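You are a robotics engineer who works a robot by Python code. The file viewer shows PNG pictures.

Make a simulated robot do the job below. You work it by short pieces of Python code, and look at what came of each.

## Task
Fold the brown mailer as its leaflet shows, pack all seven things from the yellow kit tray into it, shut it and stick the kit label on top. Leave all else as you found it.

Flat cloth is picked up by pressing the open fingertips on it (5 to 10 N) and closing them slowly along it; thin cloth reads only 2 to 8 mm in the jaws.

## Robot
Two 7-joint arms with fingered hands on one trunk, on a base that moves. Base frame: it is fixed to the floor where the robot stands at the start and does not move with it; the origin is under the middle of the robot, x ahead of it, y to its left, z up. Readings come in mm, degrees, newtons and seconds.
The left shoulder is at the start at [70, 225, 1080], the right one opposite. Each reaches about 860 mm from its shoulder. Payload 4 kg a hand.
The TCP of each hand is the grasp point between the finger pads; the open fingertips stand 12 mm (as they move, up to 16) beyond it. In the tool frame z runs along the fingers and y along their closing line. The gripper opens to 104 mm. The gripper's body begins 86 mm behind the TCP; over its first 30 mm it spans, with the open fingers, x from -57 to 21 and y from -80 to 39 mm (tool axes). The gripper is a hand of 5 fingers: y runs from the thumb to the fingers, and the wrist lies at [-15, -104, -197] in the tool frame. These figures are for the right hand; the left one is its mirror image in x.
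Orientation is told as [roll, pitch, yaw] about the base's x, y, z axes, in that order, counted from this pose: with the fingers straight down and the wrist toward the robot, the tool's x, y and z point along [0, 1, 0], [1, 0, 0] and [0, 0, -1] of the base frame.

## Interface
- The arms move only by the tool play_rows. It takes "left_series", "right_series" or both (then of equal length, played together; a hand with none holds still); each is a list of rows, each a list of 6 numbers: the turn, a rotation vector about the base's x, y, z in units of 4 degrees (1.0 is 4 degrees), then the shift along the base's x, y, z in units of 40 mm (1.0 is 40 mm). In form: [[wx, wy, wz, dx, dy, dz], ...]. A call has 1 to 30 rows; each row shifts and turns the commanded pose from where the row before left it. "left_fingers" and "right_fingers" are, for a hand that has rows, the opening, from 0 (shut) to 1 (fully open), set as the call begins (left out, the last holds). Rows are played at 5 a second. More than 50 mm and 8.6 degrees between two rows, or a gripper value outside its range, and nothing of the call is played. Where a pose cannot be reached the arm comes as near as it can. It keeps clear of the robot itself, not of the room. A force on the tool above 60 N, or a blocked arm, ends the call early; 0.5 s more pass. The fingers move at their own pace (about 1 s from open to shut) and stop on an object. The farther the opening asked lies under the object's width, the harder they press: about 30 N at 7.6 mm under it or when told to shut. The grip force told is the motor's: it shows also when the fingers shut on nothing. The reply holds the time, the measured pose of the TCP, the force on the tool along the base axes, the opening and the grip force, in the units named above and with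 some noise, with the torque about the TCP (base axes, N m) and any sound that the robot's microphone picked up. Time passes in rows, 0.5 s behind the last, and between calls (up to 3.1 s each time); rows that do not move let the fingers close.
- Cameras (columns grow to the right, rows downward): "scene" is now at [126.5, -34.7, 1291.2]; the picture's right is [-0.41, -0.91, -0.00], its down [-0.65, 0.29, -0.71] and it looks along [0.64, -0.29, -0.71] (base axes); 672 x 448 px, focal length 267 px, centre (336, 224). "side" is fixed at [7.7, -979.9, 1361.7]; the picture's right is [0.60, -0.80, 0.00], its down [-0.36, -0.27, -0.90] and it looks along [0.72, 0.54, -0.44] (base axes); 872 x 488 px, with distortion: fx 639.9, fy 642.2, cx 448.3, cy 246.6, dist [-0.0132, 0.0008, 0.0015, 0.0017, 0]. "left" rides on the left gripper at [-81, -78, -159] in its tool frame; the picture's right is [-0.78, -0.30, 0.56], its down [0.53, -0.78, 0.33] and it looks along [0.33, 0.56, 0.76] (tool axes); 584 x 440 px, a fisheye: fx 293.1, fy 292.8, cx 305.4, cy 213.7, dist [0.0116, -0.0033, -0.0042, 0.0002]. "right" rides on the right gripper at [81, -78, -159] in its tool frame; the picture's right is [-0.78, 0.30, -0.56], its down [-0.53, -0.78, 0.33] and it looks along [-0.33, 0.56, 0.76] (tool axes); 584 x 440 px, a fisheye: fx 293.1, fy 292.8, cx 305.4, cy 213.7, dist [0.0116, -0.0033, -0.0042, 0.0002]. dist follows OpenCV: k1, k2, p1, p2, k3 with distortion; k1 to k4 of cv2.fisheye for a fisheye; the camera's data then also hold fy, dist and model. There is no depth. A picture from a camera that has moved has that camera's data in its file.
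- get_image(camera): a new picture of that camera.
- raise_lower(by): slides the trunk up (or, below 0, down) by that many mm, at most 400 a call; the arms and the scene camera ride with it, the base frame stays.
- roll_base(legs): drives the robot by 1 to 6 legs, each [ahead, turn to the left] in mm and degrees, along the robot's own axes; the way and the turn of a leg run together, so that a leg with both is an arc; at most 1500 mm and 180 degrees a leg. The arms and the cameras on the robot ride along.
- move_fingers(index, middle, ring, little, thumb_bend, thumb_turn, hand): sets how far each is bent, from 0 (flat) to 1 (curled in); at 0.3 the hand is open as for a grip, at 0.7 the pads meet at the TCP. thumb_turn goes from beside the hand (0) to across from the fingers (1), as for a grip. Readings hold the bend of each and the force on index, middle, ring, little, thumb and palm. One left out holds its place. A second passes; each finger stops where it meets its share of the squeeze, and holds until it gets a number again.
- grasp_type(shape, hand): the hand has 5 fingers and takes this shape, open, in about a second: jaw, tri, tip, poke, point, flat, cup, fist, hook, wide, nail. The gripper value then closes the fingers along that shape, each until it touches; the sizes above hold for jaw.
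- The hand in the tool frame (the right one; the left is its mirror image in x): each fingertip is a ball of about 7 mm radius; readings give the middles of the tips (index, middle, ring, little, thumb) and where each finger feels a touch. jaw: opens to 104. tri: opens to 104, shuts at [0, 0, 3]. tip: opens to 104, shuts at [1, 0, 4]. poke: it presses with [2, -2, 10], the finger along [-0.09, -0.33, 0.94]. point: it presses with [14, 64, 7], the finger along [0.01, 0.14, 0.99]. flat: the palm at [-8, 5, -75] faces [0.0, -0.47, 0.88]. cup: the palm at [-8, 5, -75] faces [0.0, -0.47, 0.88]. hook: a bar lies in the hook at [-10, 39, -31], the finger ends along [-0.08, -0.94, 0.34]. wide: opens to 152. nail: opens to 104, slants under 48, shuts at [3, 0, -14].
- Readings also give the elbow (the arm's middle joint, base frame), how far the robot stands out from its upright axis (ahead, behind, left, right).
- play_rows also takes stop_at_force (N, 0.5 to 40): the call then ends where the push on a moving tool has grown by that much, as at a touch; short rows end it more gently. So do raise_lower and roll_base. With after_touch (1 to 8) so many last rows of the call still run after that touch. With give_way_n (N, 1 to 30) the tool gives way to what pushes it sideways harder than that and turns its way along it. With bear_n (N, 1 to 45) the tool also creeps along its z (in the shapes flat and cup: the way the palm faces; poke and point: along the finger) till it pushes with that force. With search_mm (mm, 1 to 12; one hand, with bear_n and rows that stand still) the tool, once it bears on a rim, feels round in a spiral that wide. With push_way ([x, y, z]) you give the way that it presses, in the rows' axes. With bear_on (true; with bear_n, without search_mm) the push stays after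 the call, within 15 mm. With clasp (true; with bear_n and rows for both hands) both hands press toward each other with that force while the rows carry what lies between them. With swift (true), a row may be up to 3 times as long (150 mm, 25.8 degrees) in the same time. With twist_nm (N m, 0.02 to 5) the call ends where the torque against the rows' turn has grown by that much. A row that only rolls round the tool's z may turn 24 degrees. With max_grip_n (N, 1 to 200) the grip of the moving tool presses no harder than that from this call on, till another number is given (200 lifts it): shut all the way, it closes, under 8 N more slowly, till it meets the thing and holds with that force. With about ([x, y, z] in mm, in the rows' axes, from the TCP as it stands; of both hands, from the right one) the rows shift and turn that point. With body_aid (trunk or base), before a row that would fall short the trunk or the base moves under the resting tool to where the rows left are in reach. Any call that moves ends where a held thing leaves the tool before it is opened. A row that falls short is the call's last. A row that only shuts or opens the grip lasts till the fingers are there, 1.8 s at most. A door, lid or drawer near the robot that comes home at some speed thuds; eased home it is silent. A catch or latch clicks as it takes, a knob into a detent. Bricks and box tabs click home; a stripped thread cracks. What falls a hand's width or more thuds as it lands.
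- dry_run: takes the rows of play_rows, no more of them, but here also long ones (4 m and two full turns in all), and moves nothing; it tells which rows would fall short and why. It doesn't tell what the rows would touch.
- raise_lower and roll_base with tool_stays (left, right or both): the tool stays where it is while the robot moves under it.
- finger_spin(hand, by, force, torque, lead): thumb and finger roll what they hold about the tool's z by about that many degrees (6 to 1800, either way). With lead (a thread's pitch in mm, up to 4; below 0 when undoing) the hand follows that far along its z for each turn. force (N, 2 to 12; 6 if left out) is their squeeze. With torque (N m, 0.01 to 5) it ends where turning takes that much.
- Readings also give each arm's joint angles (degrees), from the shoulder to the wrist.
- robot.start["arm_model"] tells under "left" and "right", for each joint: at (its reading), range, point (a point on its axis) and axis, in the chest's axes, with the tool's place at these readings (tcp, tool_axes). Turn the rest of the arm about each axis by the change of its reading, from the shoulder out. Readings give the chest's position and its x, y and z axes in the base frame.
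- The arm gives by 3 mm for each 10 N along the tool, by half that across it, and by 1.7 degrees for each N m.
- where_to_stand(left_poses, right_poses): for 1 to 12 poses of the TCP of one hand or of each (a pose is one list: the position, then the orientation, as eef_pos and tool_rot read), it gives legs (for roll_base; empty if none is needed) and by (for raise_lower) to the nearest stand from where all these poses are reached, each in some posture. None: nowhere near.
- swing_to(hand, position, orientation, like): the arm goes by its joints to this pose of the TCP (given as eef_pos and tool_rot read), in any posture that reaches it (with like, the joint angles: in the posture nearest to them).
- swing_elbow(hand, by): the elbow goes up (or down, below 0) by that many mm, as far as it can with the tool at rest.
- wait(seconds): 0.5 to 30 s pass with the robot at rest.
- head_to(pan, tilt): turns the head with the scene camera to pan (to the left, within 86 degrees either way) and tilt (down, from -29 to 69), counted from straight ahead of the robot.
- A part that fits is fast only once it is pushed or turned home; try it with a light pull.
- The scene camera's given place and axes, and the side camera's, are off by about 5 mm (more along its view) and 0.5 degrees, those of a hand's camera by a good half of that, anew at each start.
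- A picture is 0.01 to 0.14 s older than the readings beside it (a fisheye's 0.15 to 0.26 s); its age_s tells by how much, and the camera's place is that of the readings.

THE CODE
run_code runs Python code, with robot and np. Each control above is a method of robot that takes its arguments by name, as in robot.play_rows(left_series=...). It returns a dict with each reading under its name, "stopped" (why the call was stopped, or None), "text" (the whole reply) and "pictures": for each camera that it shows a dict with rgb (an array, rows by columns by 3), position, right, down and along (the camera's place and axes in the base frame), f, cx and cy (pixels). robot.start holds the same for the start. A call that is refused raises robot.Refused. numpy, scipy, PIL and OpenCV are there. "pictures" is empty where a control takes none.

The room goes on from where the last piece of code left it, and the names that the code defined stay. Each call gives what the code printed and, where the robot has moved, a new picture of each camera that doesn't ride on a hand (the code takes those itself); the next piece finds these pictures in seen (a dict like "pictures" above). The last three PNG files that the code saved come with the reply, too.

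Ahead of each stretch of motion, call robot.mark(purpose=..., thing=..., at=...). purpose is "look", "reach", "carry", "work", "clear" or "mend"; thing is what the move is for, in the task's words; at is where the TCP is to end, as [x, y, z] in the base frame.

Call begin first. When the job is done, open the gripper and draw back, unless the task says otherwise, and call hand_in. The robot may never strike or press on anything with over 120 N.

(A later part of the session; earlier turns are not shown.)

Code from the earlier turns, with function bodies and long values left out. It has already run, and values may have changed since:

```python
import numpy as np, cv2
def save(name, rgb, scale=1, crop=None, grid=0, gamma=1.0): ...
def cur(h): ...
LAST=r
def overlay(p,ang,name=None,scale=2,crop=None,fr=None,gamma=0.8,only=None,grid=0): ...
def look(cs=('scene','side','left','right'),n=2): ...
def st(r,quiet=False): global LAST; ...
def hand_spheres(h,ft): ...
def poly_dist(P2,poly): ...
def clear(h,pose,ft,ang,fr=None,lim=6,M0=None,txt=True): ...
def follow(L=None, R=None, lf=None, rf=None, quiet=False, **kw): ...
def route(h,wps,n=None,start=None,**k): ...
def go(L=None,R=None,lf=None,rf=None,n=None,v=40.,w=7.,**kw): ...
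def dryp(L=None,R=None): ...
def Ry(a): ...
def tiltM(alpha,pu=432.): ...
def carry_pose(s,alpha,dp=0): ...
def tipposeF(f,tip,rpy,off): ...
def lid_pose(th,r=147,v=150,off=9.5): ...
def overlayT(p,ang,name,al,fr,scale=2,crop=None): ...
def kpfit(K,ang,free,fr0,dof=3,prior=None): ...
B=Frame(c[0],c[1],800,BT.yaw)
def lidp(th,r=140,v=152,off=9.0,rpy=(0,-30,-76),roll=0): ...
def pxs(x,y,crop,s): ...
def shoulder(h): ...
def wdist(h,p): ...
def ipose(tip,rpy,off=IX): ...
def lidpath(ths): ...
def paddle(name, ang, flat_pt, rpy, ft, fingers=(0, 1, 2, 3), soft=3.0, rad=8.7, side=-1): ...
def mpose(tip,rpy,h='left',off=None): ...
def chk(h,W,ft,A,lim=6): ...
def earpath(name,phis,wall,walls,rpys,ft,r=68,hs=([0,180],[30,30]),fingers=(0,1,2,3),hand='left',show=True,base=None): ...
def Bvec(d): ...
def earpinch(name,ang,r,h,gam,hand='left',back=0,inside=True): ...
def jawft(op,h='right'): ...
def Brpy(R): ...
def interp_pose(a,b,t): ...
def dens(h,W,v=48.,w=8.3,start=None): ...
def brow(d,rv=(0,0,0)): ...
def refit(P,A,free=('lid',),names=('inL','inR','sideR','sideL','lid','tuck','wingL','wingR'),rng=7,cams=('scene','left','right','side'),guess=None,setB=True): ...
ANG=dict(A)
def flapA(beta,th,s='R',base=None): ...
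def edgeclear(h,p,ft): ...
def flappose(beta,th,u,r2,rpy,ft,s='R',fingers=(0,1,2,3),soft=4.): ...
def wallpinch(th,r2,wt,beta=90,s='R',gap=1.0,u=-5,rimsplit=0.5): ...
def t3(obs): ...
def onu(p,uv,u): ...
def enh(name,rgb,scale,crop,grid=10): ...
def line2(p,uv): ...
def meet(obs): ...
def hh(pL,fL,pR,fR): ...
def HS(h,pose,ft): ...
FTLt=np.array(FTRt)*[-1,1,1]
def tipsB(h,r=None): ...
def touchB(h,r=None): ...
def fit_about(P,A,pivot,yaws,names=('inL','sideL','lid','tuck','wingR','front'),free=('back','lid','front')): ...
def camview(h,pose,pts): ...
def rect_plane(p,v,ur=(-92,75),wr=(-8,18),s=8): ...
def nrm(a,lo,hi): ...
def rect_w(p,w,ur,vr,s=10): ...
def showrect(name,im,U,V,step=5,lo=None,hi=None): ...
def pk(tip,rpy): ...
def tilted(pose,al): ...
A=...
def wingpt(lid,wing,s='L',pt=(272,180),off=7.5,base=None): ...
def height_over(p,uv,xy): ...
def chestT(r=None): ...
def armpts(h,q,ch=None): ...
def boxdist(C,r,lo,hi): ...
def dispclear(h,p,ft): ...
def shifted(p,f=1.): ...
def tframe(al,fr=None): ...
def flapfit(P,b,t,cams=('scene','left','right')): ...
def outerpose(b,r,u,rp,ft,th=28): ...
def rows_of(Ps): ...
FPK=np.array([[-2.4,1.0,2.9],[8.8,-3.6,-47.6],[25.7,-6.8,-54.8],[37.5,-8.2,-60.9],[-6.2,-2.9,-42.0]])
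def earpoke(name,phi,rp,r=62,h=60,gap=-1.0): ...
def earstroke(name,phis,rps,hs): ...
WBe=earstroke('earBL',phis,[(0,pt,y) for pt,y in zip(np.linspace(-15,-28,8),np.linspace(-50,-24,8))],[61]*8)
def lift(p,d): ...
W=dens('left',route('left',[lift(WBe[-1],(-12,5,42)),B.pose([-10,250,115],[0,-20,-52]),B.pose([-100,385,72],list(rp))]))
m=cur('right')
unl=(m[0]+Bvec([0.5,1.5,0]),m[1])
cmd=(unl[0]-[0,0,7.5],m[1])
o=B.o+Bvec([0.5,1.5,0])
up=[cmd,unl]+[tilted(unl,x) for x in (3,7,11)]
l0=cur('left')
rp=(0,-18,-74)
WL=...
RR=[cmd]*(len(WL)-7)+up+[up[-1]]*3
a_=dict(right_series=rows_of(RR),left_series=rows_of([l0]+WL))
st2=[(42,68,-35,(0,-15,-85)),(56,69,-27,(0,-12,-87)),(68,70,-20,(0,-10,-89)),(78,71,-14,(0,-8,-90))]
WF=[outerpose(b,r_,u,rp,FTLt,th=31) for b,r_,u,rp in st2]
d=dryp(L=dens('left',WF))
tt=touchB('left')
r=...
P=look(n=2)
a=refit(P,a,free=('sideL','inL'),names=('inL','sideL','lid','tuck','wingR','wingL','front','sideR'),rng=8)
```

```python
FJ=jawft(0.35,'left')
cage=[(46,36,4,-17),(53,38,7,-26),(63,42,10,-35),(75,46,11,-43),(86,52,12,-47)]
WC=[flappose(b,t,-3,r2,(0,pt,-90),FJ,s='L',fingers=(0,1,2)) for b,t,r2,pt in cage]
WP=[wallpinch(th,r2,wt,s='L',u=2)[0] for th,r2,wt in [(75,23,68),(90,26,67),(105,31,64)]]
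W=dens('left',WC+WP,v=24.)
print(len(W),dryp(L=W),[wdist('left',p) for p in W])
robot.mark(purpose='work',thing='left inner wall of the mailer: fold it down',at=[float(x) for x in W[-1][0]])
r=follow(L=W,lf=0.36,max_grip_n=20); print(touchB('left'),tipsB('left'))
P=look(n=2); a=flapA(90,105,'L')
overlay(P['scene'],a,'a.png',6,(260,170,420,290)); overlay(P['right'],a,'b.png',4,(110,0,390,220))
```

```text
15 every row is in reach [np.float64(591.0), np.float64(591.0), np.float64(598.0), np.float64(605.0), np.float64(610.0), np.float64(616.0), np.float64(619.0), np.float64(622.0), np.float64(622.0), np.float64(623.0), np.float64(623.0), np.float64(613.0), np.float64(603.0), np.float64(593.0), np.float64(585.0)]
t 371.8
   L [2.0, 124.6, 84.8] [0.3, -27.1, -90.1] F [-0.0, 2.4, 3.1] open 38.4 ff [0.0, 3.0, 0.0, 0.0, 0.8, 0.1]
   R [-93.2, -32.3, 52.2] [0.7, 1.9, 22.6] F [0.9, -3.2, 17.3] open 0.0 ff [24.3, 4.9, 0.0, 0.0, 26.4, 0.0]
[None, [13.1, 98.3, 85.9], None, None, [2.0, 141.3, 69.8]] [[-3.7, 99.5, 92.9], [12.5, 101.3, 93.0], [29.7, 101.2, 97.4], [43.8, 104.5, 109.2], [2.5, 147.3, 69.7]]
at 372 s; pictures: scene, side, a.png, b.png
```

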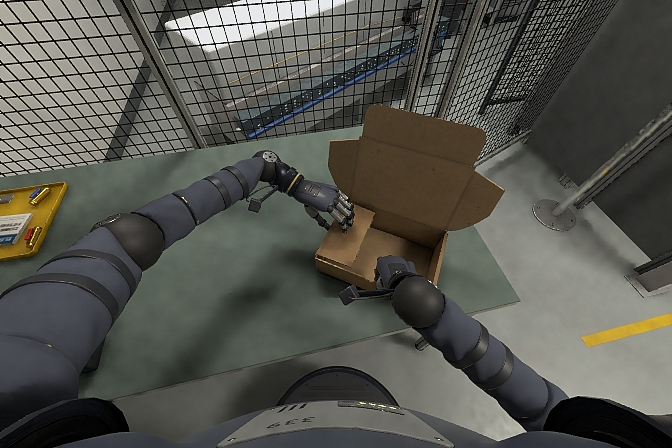

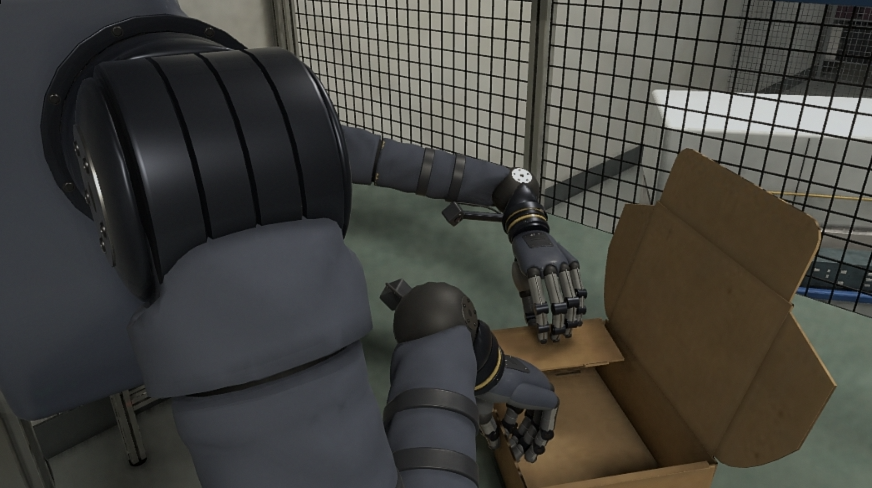

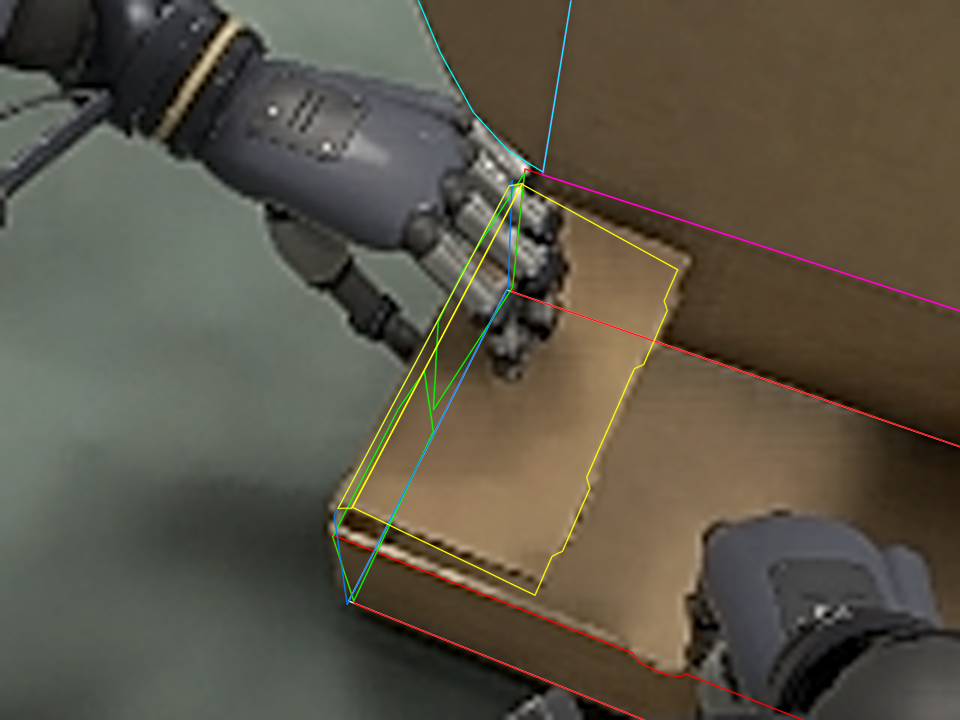

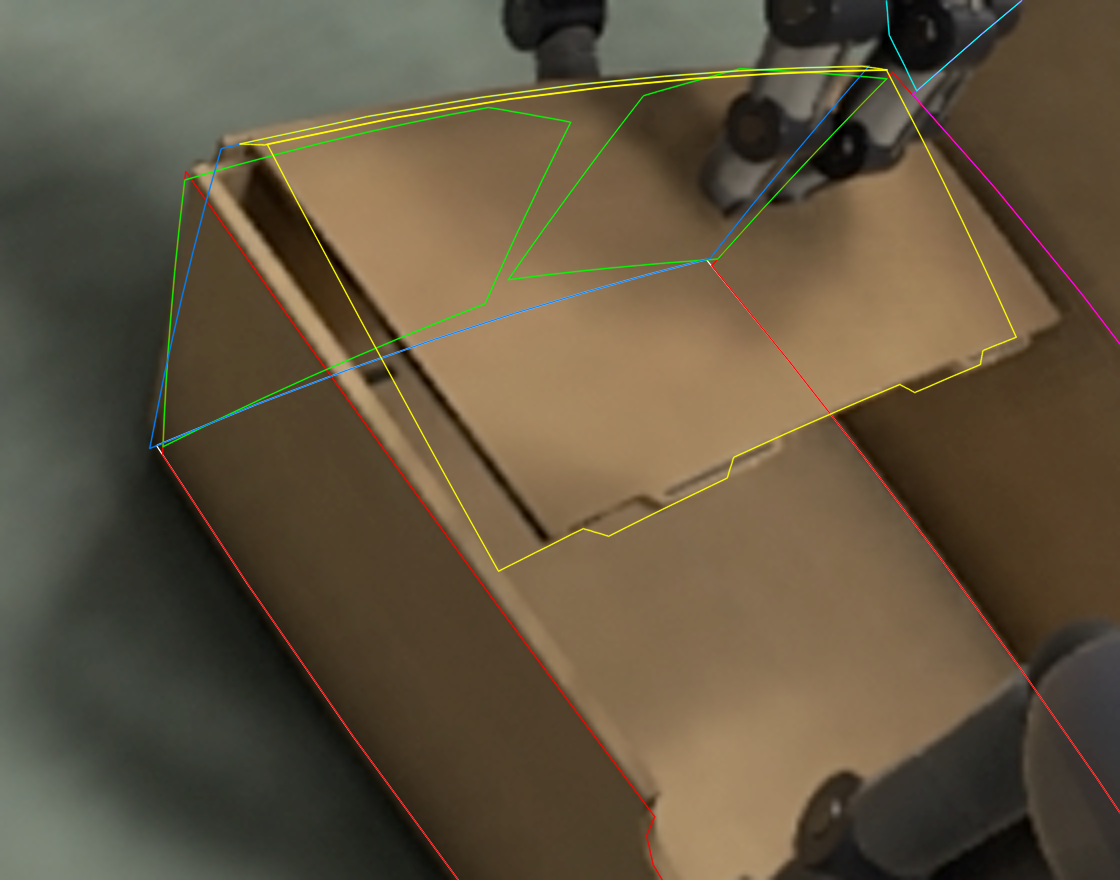

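```python
import inspect
P=look()
st(LAST)
print(tipsB('left'),tipsB('right'))
print({k:round(v,1) for k,v in A.items()})
for c in ('scene','left','side'):
    pass
save('a.png',P['scene']['rgb'],2)
save('b.png',P['left']['rgb'],2)
save('c.png',P['side']['rgb'],1.5)
for th,r2,wt in [(120,36,59),(135,42,52),(150,48,43),(162,54,37),(172,58,34)]:
    p,op,pit,A2=wallpinch(th,r2,wt,s='L',u=2)
    print(th,B.l(p[0]).round(1),round(op,2),round(pit,1),wdist('left',p))
```

```text
t 371.8
   L [2.0, 124.6, 84.8] [0.3, -27.1, -90.1] F [-0.0, 2.4, 3.1] open 38.4 ff [0.0, 3.0, 0.0, 0.0, 0.8, 0.1]
   R [-93.2, -32.3, 52.2] [0.7, 1.9, 22.6] F [0.9, -3.2, 17.3] open 0.0 ff [24.3, 4.9, 0.0, 0.0, 26.4, 0.0]
[[-3.7, 99.5, 92.9], [12.5, 101.3, 93.0], [29.7, 101.2, 97.4], [43.8, 104.5, 109.2], [2.5, 147.3, 69.7]] [[-90.8, -22.2, 48.4], [-88.2, -41.9, 51.3], [-87.5, -58.0, 53.9], [-75.5, -70.2, 64.0], [-101.1, -29.0, 50.1]]
{'front': 83.5, 'back': 83.0, 'lid': -7.4, 'wingL': -1.8, 'wingR': 1, 'earFL': 87.5, 'earFR': 90, 'earBL': 87, 'earBR': 90, 'sideR': 90, 'rimR': 90, 'inR': 90, 'sideL': 7.8, 'rimL': 14.4, 'inL': 14.4}
120 [  2.  122.7  72.3] 0.39 -19.2 573.0
135 [  2.  121.8  61.9] 0.38 -11.9 564.0
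150 [  2.  123.5  50. ] 0.33 -6.4 561.0
162 [  2.  126.3  40.9] 0.27 1.1 556.0
172 [  2.  129.8  35.2] 0.2 10.0 550.0
at 372 s; pictures: a.png, b.png, c.png
```

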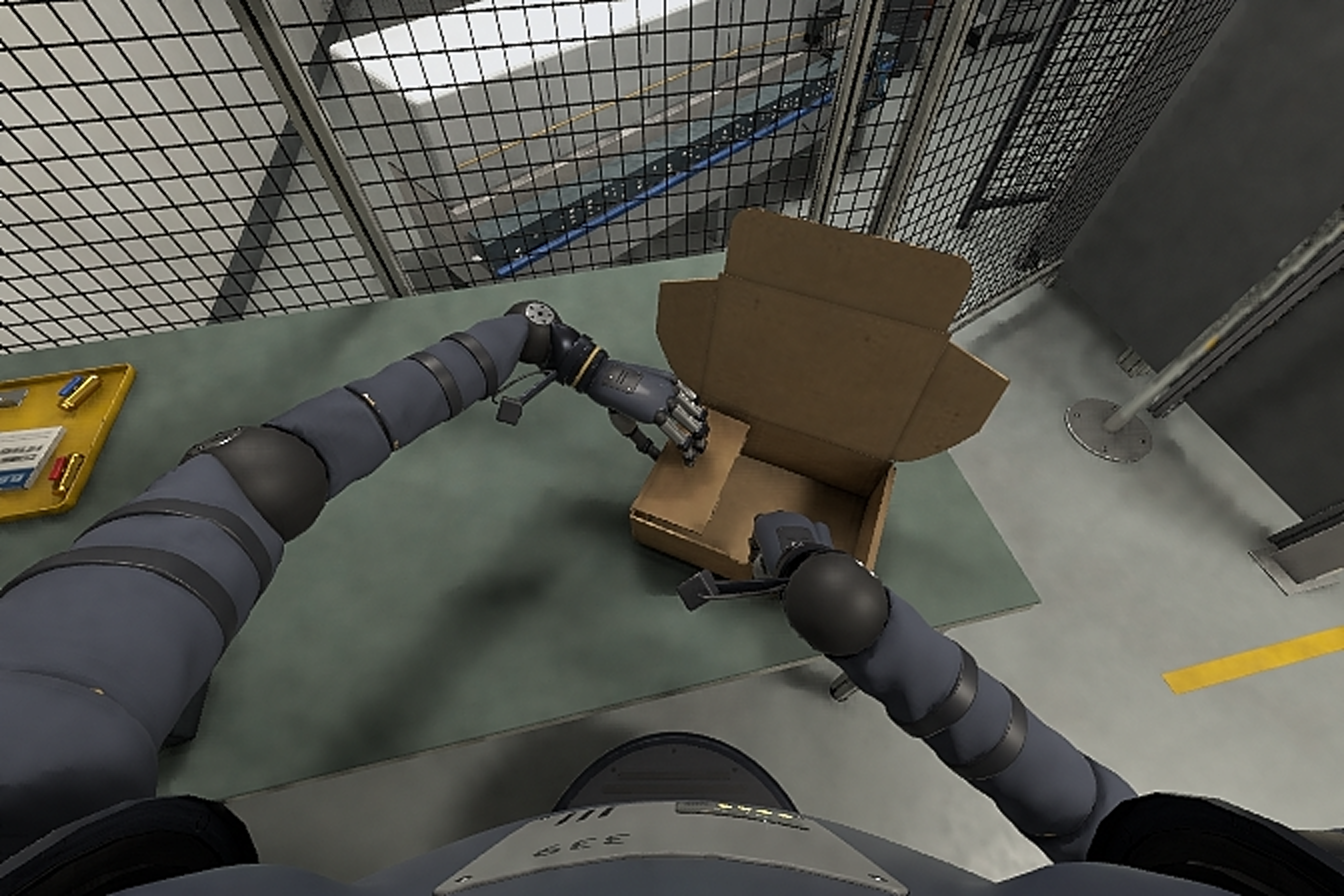

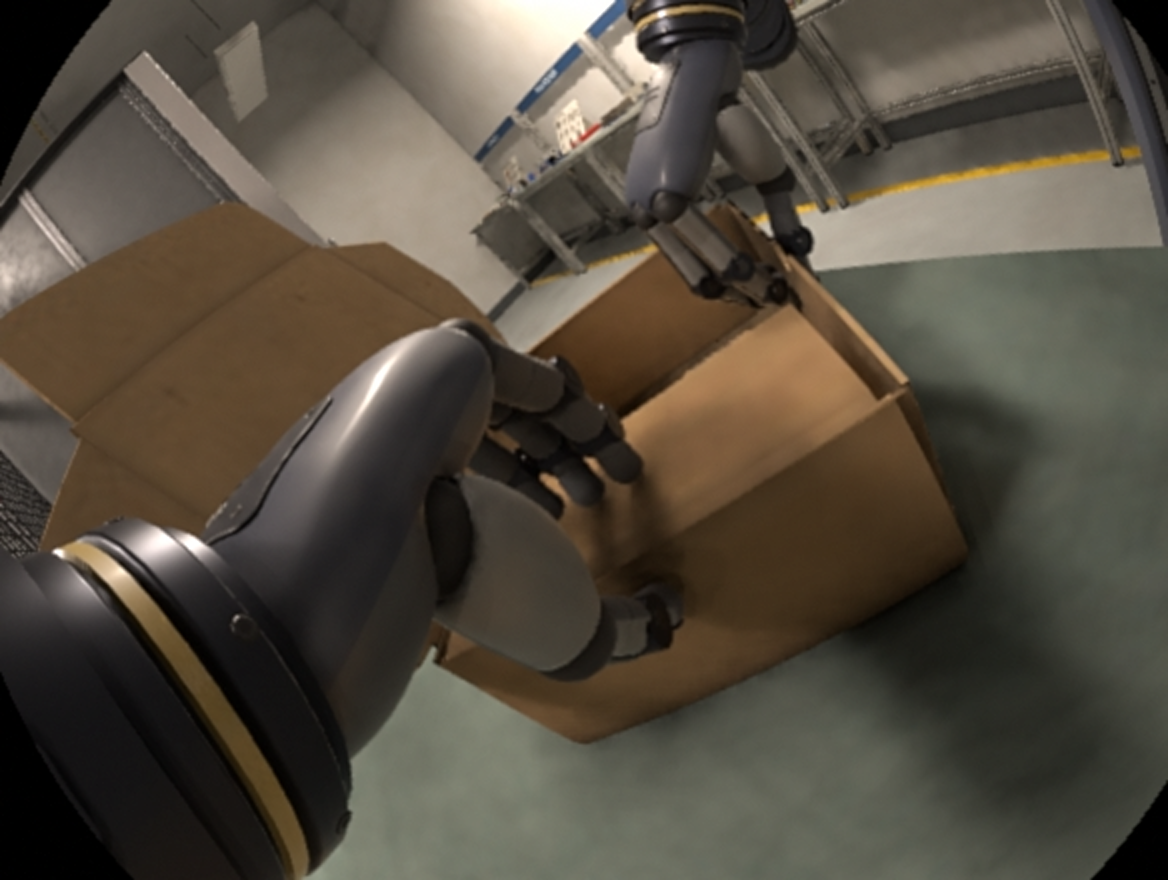

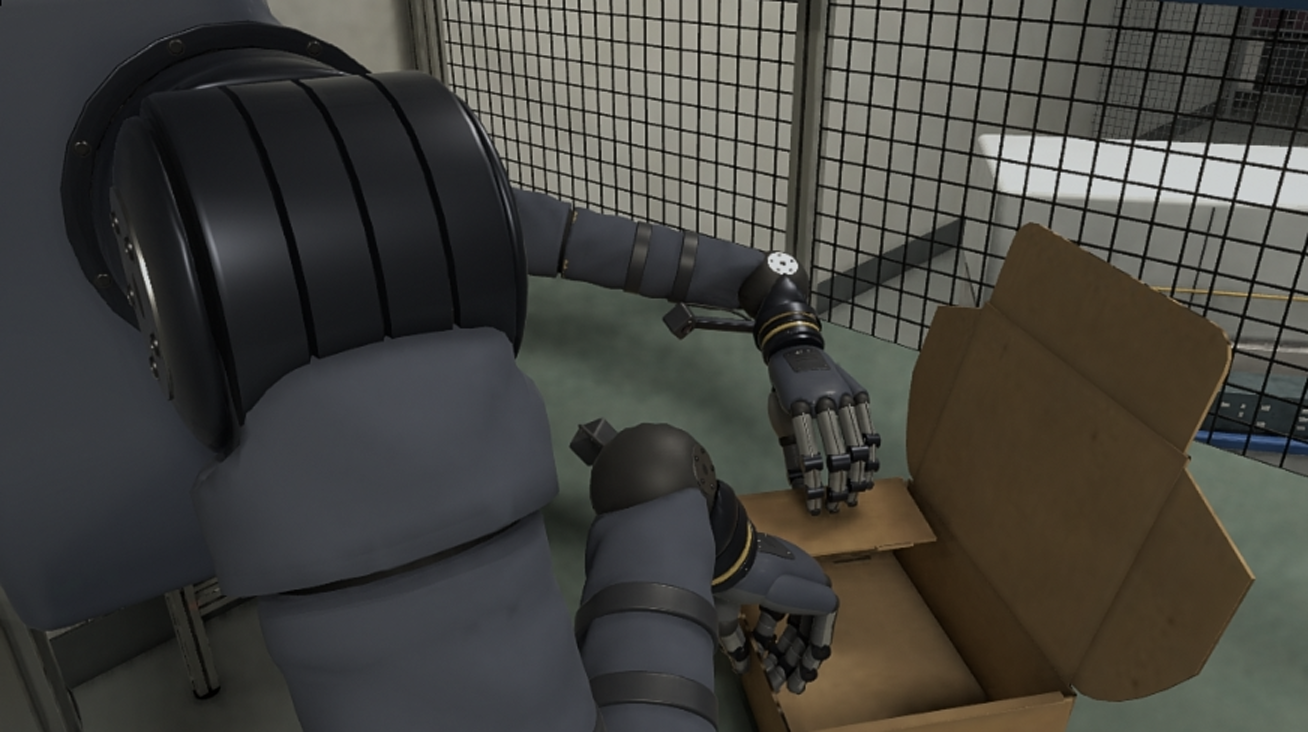

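```python
W=[wallpinch(th,r2,wt,s='L',u=2)[0] for th,r2,wt in [(120,36,59),(135,42,52),(150,48,43)]]
robot.mark(purpose='work',thing='left inner wall of the mailer',at=W[-1][0].round().tolist())
Ps=dens('left',W,v=6,w=4)
print(len(Ps))
r=follow(L=Ps,lf=0.345)
print(tipsB('left'),touchB('left'))
P=look(('scene','left','right','side'))
save('a.png',P['right']['rgb'],2)
save('b.png',P['left']['rgb'],2)
save('c.png',P['side']['rgb'],4,crop=(470,280,730,488))
```

```text
7
t 373.7
   L [3.0, 123.2, 49.6] [0.3, -6.7, -89.9] F [-0.4, -0.1, 3.8] open 36.0 ff [0.5, 0.8, 2.1, 0.0, 2.2, 0.0]
   R [-93.1, -32.4, 52.2] [0.7, 1.9, 22.6] F [2.4, -2.4, 16.8] open 0.0 ff [24.3, 5.0, 0.0, 0.0, 26.2, 0.0]
[[-2.2, 98.4, 48.3], [14.0, 99.2, 49.3], [30.6, 100.8, 52.2], [45.6, 101.4, 63.9], [3.6, 146.3, 44.5]] [[-3.2, 103.7, 45.3], [13.8, 103.3, 43.8], [31.5, 105.9, 50.2], None, [2.4, 139.3, 45.1]]
at 374 s; pictures: scene, side, a.png, b.png, c.png
```

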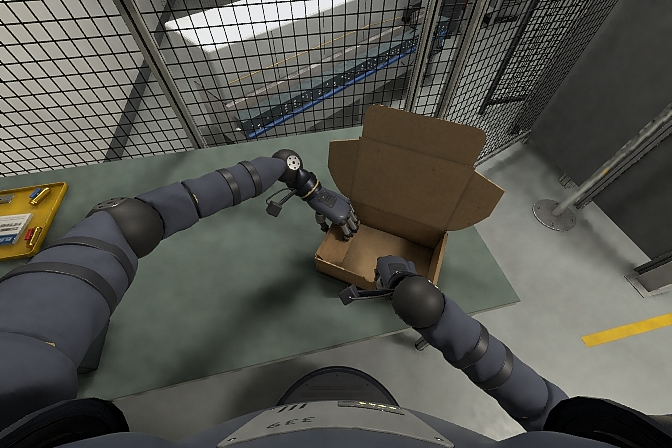

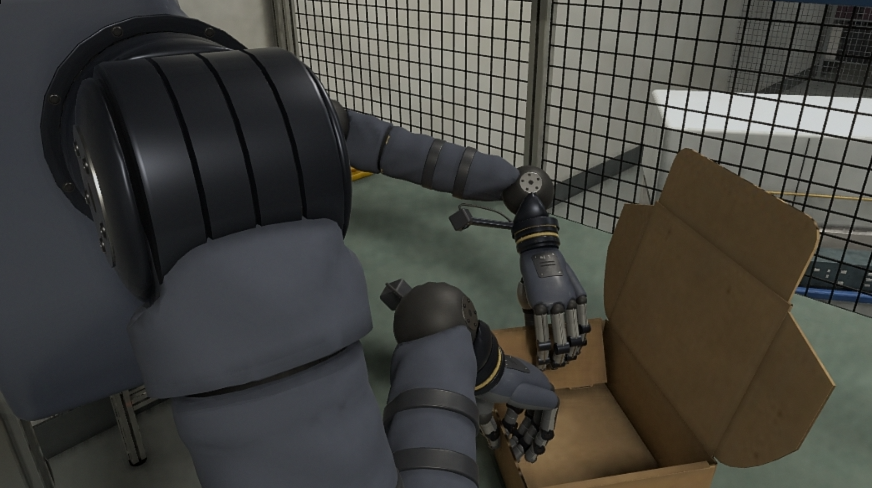

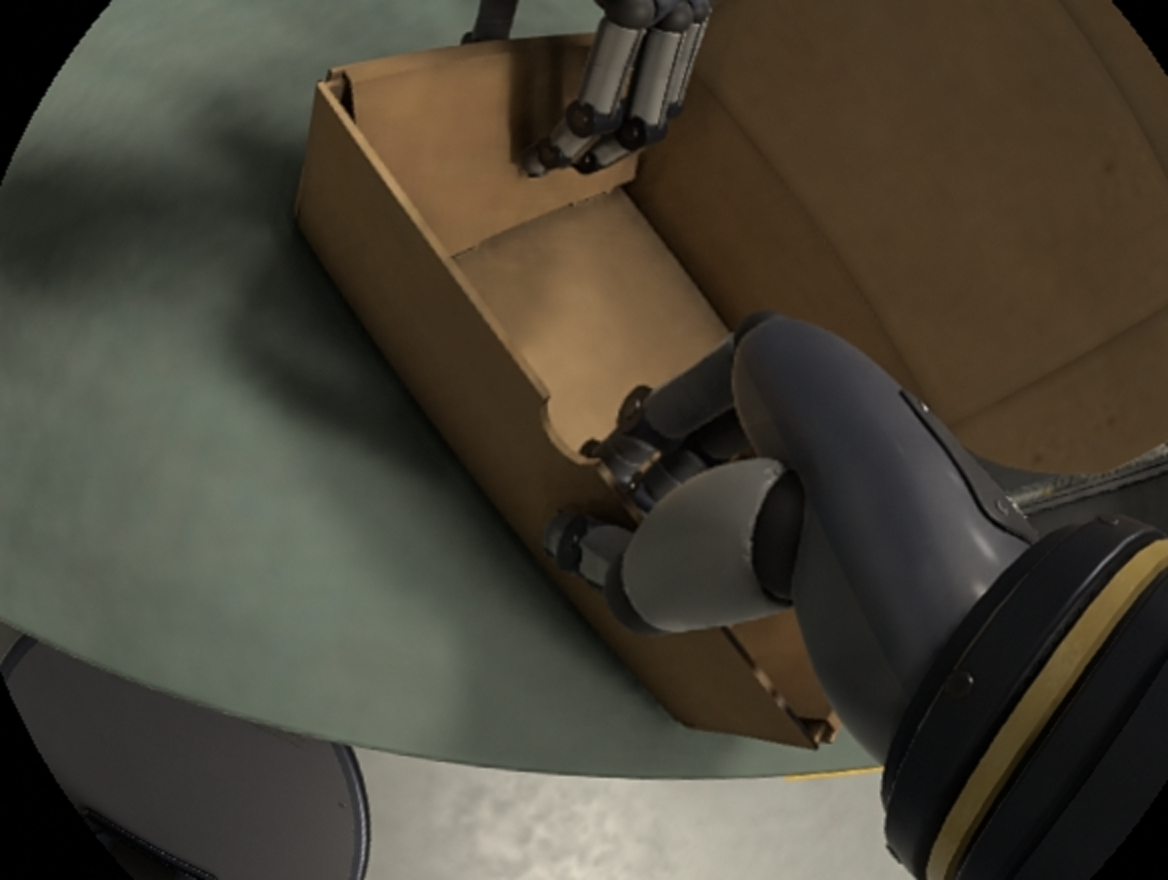

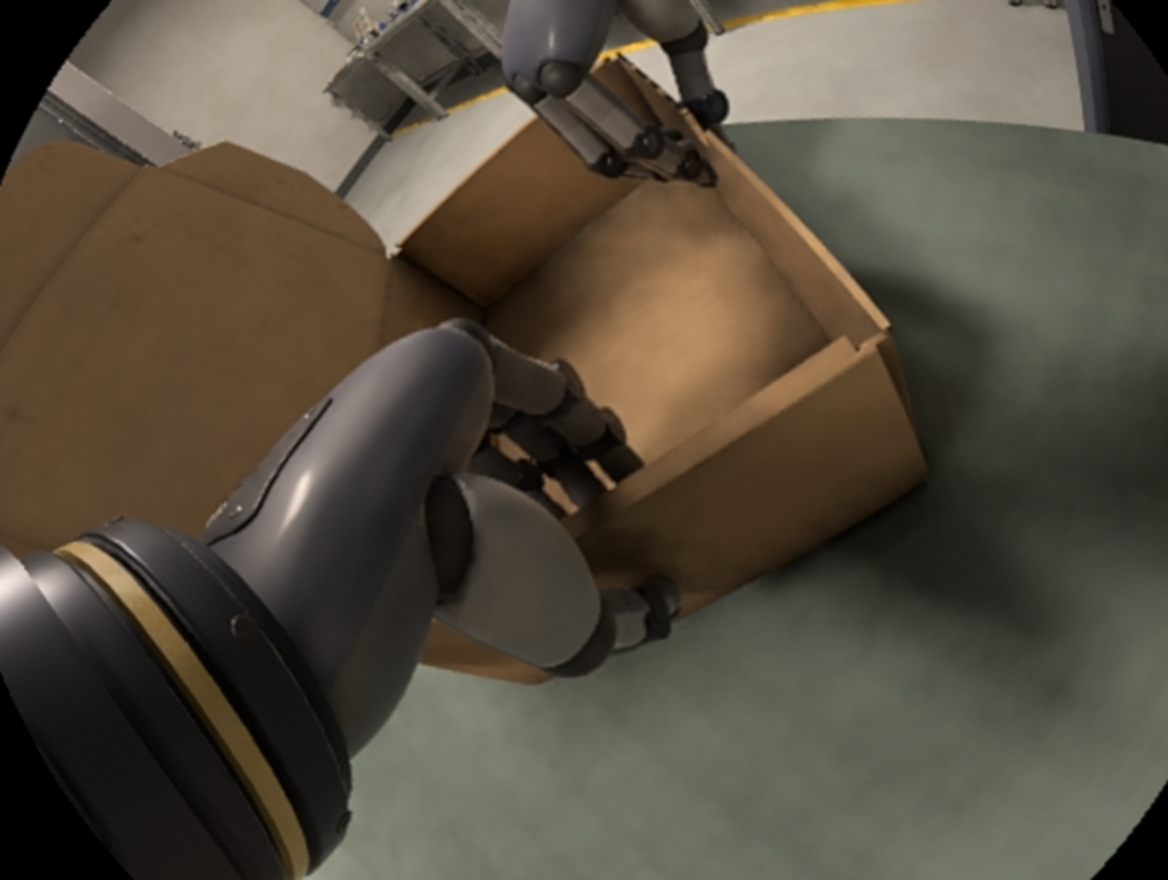

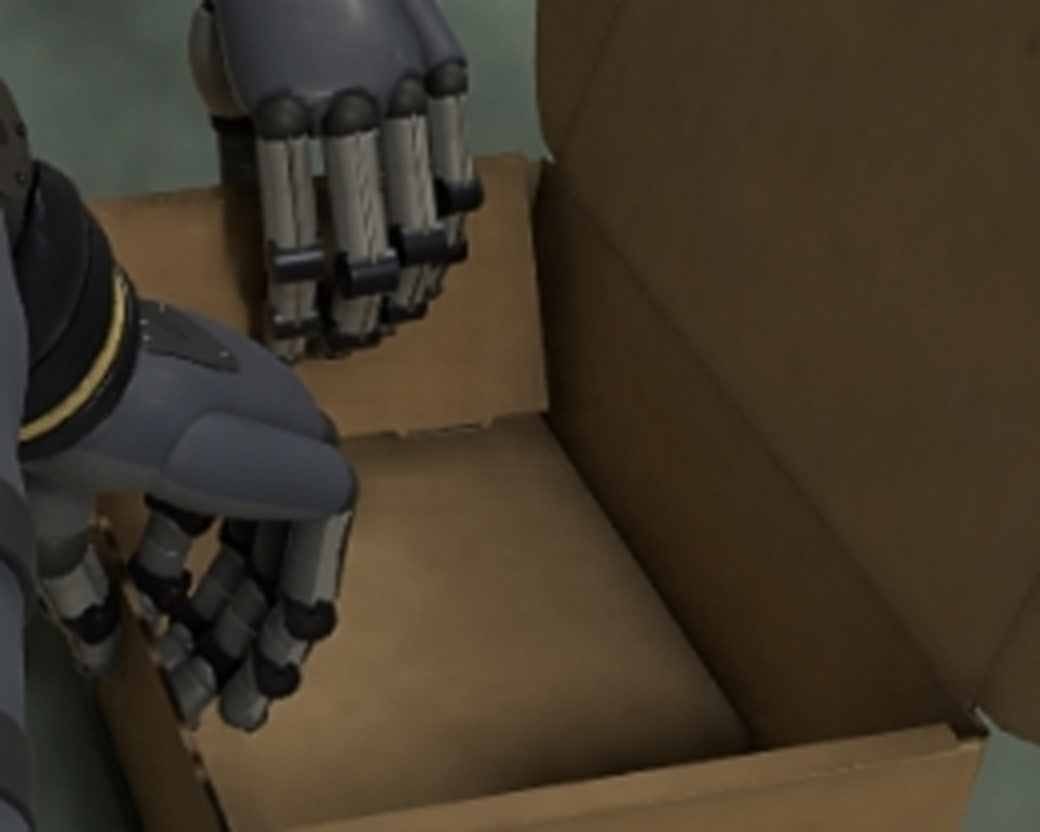

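```python
W=[wallpinch(th,r2,wt,s='L',u=2)[0] for th,r2,wt in [(162,54,37),(172,58,34)]]
robot.mark(purpose='work',thing='left inner wall of the mailer',at=W[-1][0].round().tolist())
Ps=dens('left',W[:1],v=4,w=3)
r=follow(L=Ps,lf=0.25,max_grip_n=10)
print(tipsB('left'),touchB('left'))
P=look(('scene','left','right','side'))
save('a.png',P['right']['rgb'],4,crop=(120,0,400,200))
save('b.png',P['left']['rgb'],4,crop=(250,100,500,330))
```

```text
t 375.0
   L [3.7, 128.3, 43.6] [-0.2, 1.4, -90.1] F [0.8, 3.6, 6.6] open 28.4 ff [1.3, 0.7, 0.7, 0.0, 6.3, 0.1]
   R [-93.1, -32.3, 52.2] [0.6, 1.9, 22.6] F [1.9, -3.0, 17.1] open 0.0 ff [24.4, 5.1, 0.1, 0.1, 26.3, 0.2]
[[-3.0, 111.8, 40.6], [14.4, 110.2, 39.7], [30.4, 111.2, 43.0], [46.6, 109.2, 55.0], [3.4, 145.2, 43.5]] [[-2.3, 116.9, 39.3], [13.8, 115.7, 39.4], [30.8, 116.6, 40.8], None, [3.2, 139.5, 42.7]]
at 375 s; pictures: scene, side, a.png, b.png
```

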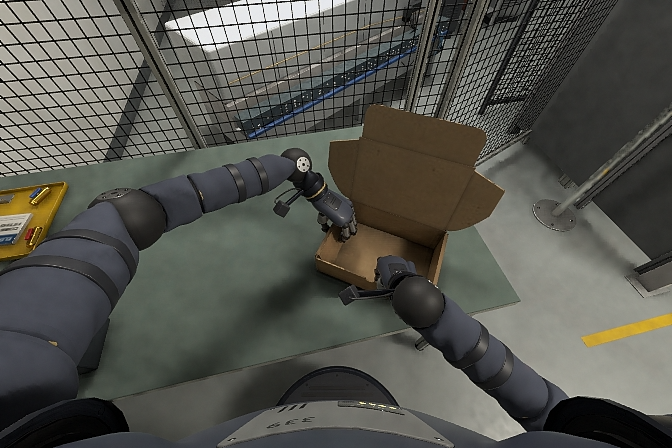

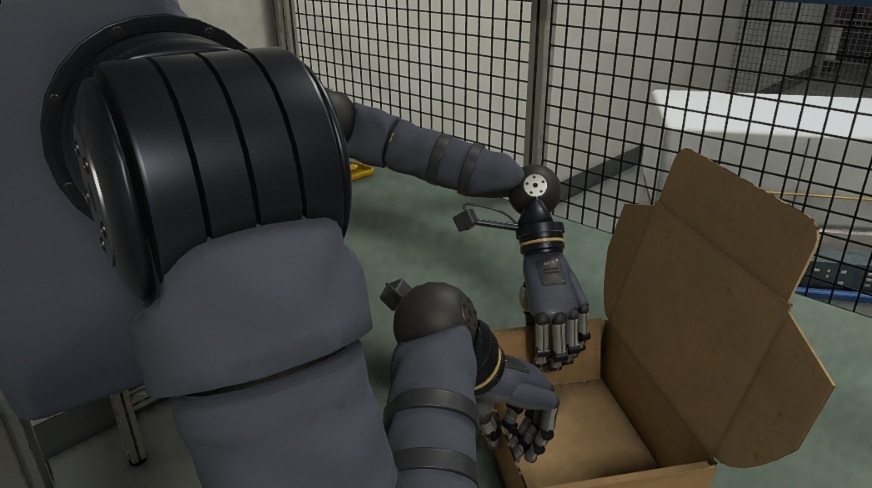

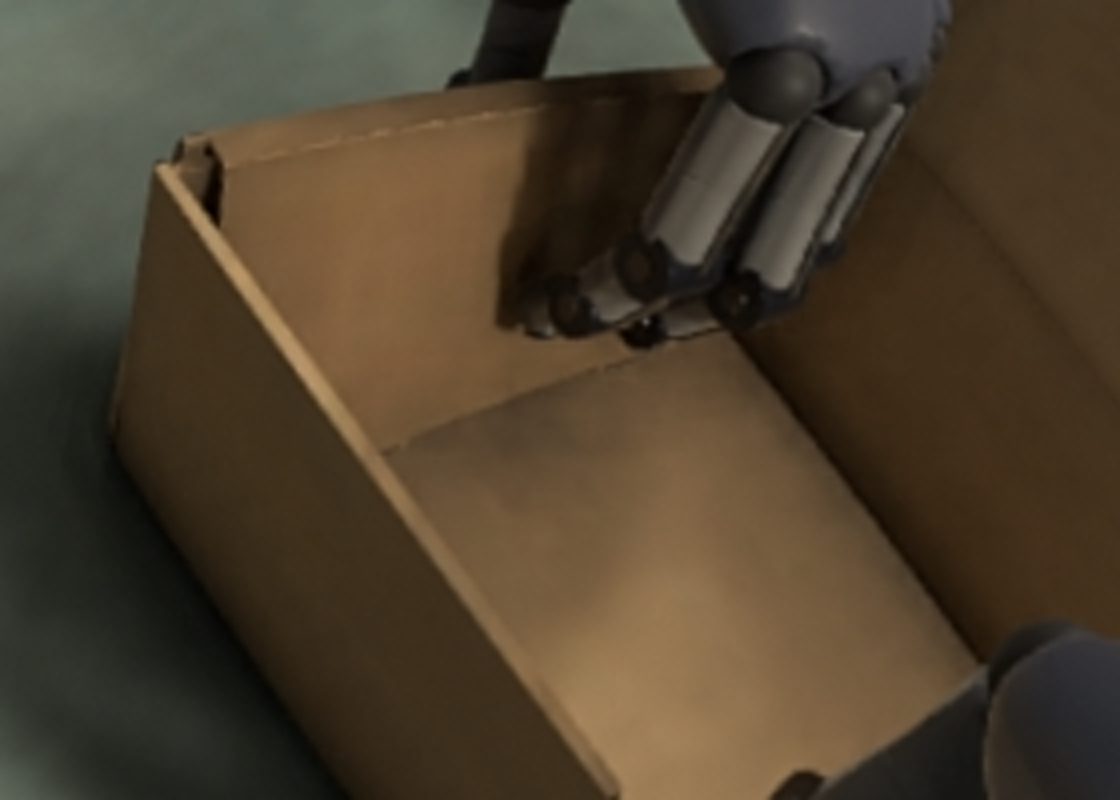

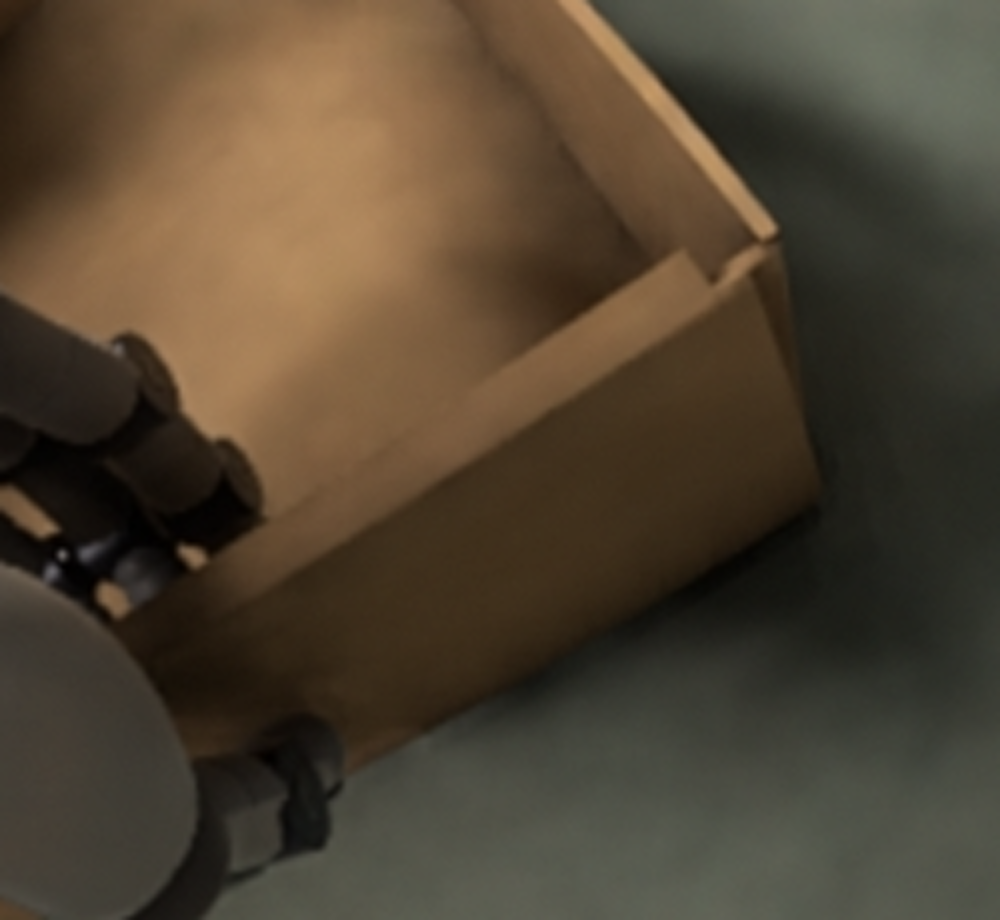

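```python
p=(B.w([2,132.5,38]),B.rot([0,9,-90]))
robot.mark(purpose='work',thing='left inner wall of the mailer',at=p[0].round().tolist())
Ps=dens('left',[p],v=3,w=2.5)
r=follow(L=Ps,lf=0.13,max_grip_n=10)
print(tipsB('left'),touchB('left'))
P=look(('scene','left','right','side'))
save('a.png',P['right']['rgb'],4,crop=(120,0,400,200))
save('b.png',P['left']['rgb'],4,crop=(250,100,500,330))
```

```text
t 376.2
   L [1.8, 128.5, 42.2] [0.2, 8.3, -89.9] F [3.2, -2.7, 9.6] open 24.6 ff [6.6, 4.5, 2.1, 0.0, 7.2, 0.0]
   R [-93.4, -32.6, 52.1] [0.9, 1.9, 22.7] F [2.6, 0.3, 15.9] open 0.0 ff [24.1, 5.0, 0.1, 0.1, 25.8, 0.0]
[[-4.7, 112.5, 37.2], [12.7, 111.0, 36.2], [28.7, 111.8, 41.1], [44.8, 110.8, 51.7], [1.9, 146.1, 42.2]] [[-4.6, 117.5, 35.8], [15.0, 116.3, 32.0], [29.1, 117.8, 38.9], None, [1.5, 139.3, 42.6]]
at 376 s; pictures: scene, side, a.png, b.png
```

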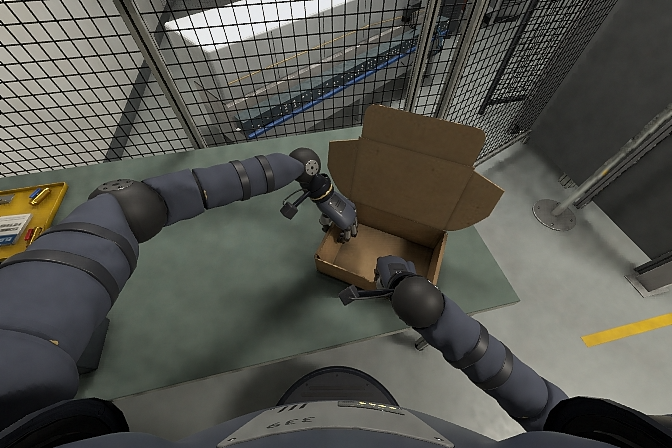

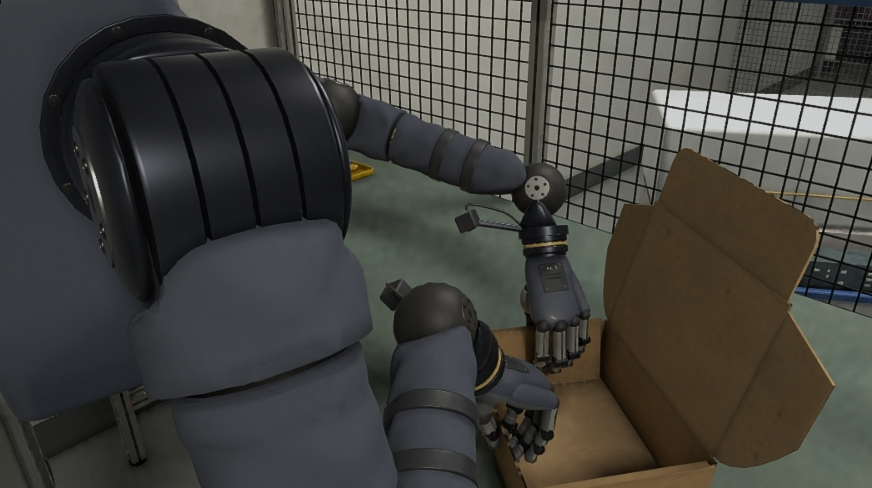

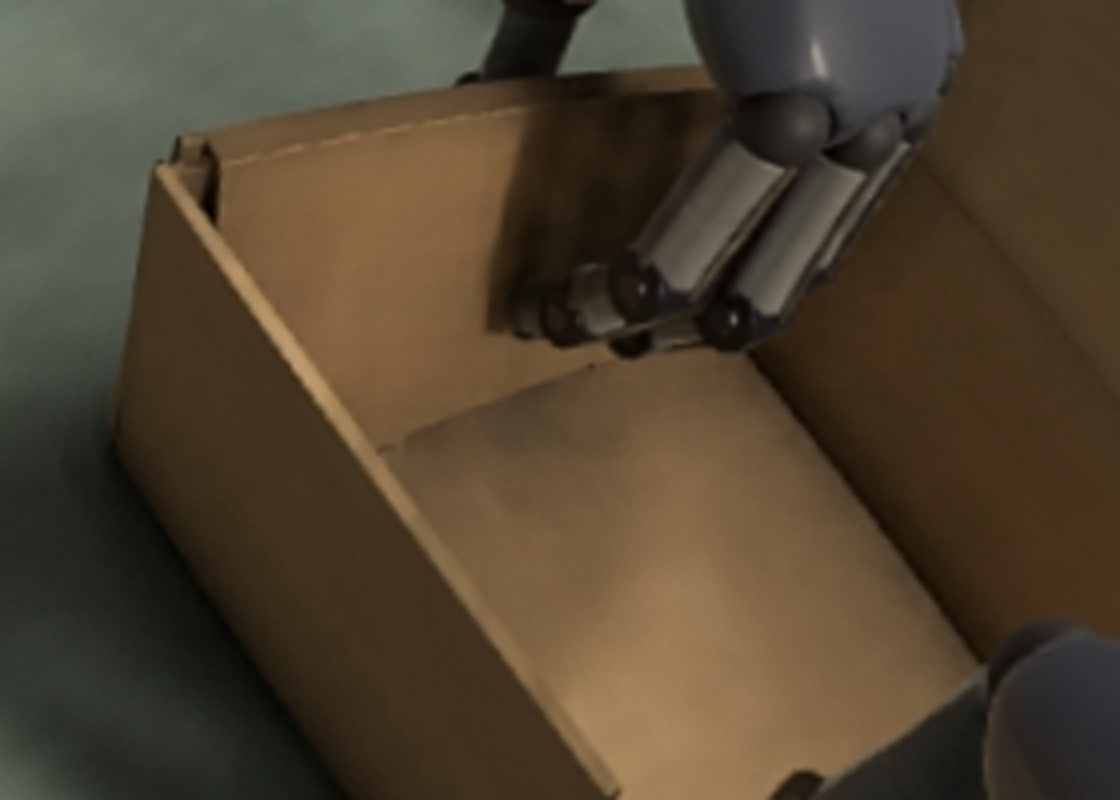

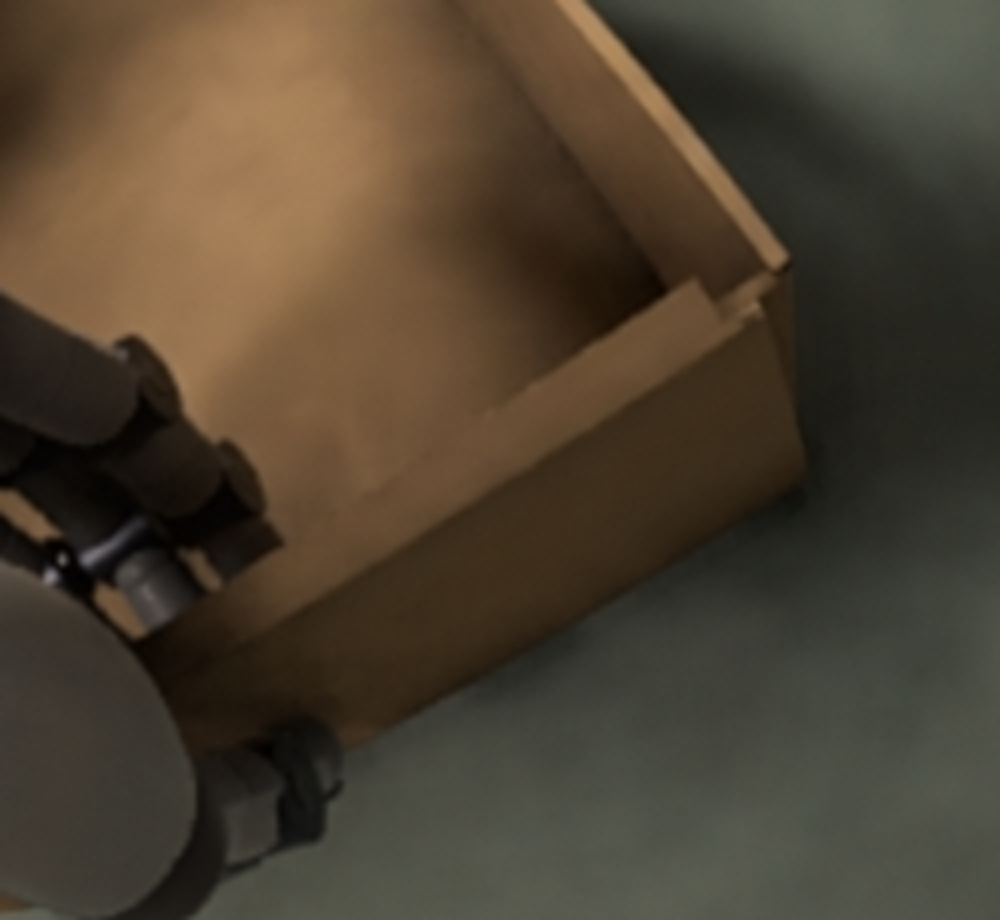

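```python
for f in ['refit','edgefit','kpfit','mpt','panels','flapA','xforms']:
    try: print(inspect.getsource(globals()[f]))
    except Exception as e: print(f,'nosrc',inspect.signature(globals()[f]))
A.update(sideL=90,rimL=81,inL=82)
P=look(n=4)
overlay(P['right'],A,'a.png',5,crop=(130,0,380,170),only=['sideL','rimL','inL','front','earFL'])
overlay(P['left'],A,'b.png',5,crop=(300,120,500,300),only=['sideL','rimL','inL','front','earFL'])
overlay(P['side'],A,'c.png',7,crop=(490,300,640,410),only=['sideL','rimL','inL','back'])
```

```text
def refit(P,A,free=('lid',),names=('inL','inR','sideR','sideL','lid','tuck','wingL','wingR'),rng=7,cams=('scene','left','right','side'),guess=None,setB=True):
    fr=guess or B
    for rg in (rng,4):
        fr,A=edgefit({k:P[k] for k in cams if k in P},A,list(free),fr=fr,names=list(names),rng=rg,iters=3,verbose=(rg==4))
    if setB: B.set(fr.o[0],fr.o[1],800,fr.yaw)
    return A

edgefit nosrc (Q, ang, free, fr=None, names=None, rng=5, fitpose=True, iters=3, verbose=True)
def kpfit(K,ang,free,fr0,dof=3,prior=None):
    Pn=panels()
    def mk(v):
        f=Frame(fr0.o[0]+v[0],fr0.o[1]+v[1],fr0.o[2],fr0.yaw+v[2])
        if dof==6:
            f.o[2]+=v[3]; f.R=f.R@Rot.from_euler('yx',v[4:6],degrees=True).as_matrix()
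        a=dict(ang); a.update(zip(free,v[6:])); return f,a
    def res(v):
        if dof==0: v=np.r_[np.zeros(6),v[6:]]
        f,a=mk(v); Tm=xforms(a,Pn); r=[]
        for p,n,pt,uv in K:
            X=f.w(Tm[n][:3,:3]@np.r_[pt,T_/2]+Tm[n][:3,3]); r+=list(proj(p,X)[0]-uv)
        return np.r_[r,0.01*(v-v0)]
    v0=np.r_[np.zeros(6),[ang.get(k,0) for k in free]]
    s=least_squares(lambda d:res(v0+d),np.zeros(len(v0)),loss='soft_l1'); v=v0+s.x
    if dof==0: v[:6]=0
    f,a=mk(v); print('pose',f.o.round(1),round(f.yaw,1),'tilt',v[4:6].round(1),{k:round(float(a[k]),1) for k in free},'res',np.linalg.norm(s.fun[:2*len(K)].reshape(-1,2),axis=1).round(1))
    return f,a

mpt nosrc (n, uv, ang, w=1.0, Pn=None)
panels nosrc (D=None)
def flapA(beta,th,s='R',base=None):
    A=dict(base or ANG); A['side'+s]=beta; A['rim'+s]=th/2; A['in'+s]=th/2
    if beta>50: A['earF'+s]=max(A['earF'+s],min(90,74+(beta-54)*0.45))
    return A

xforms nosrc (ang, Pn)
at 376 s; pictures: a.png, b.png, c.png
```

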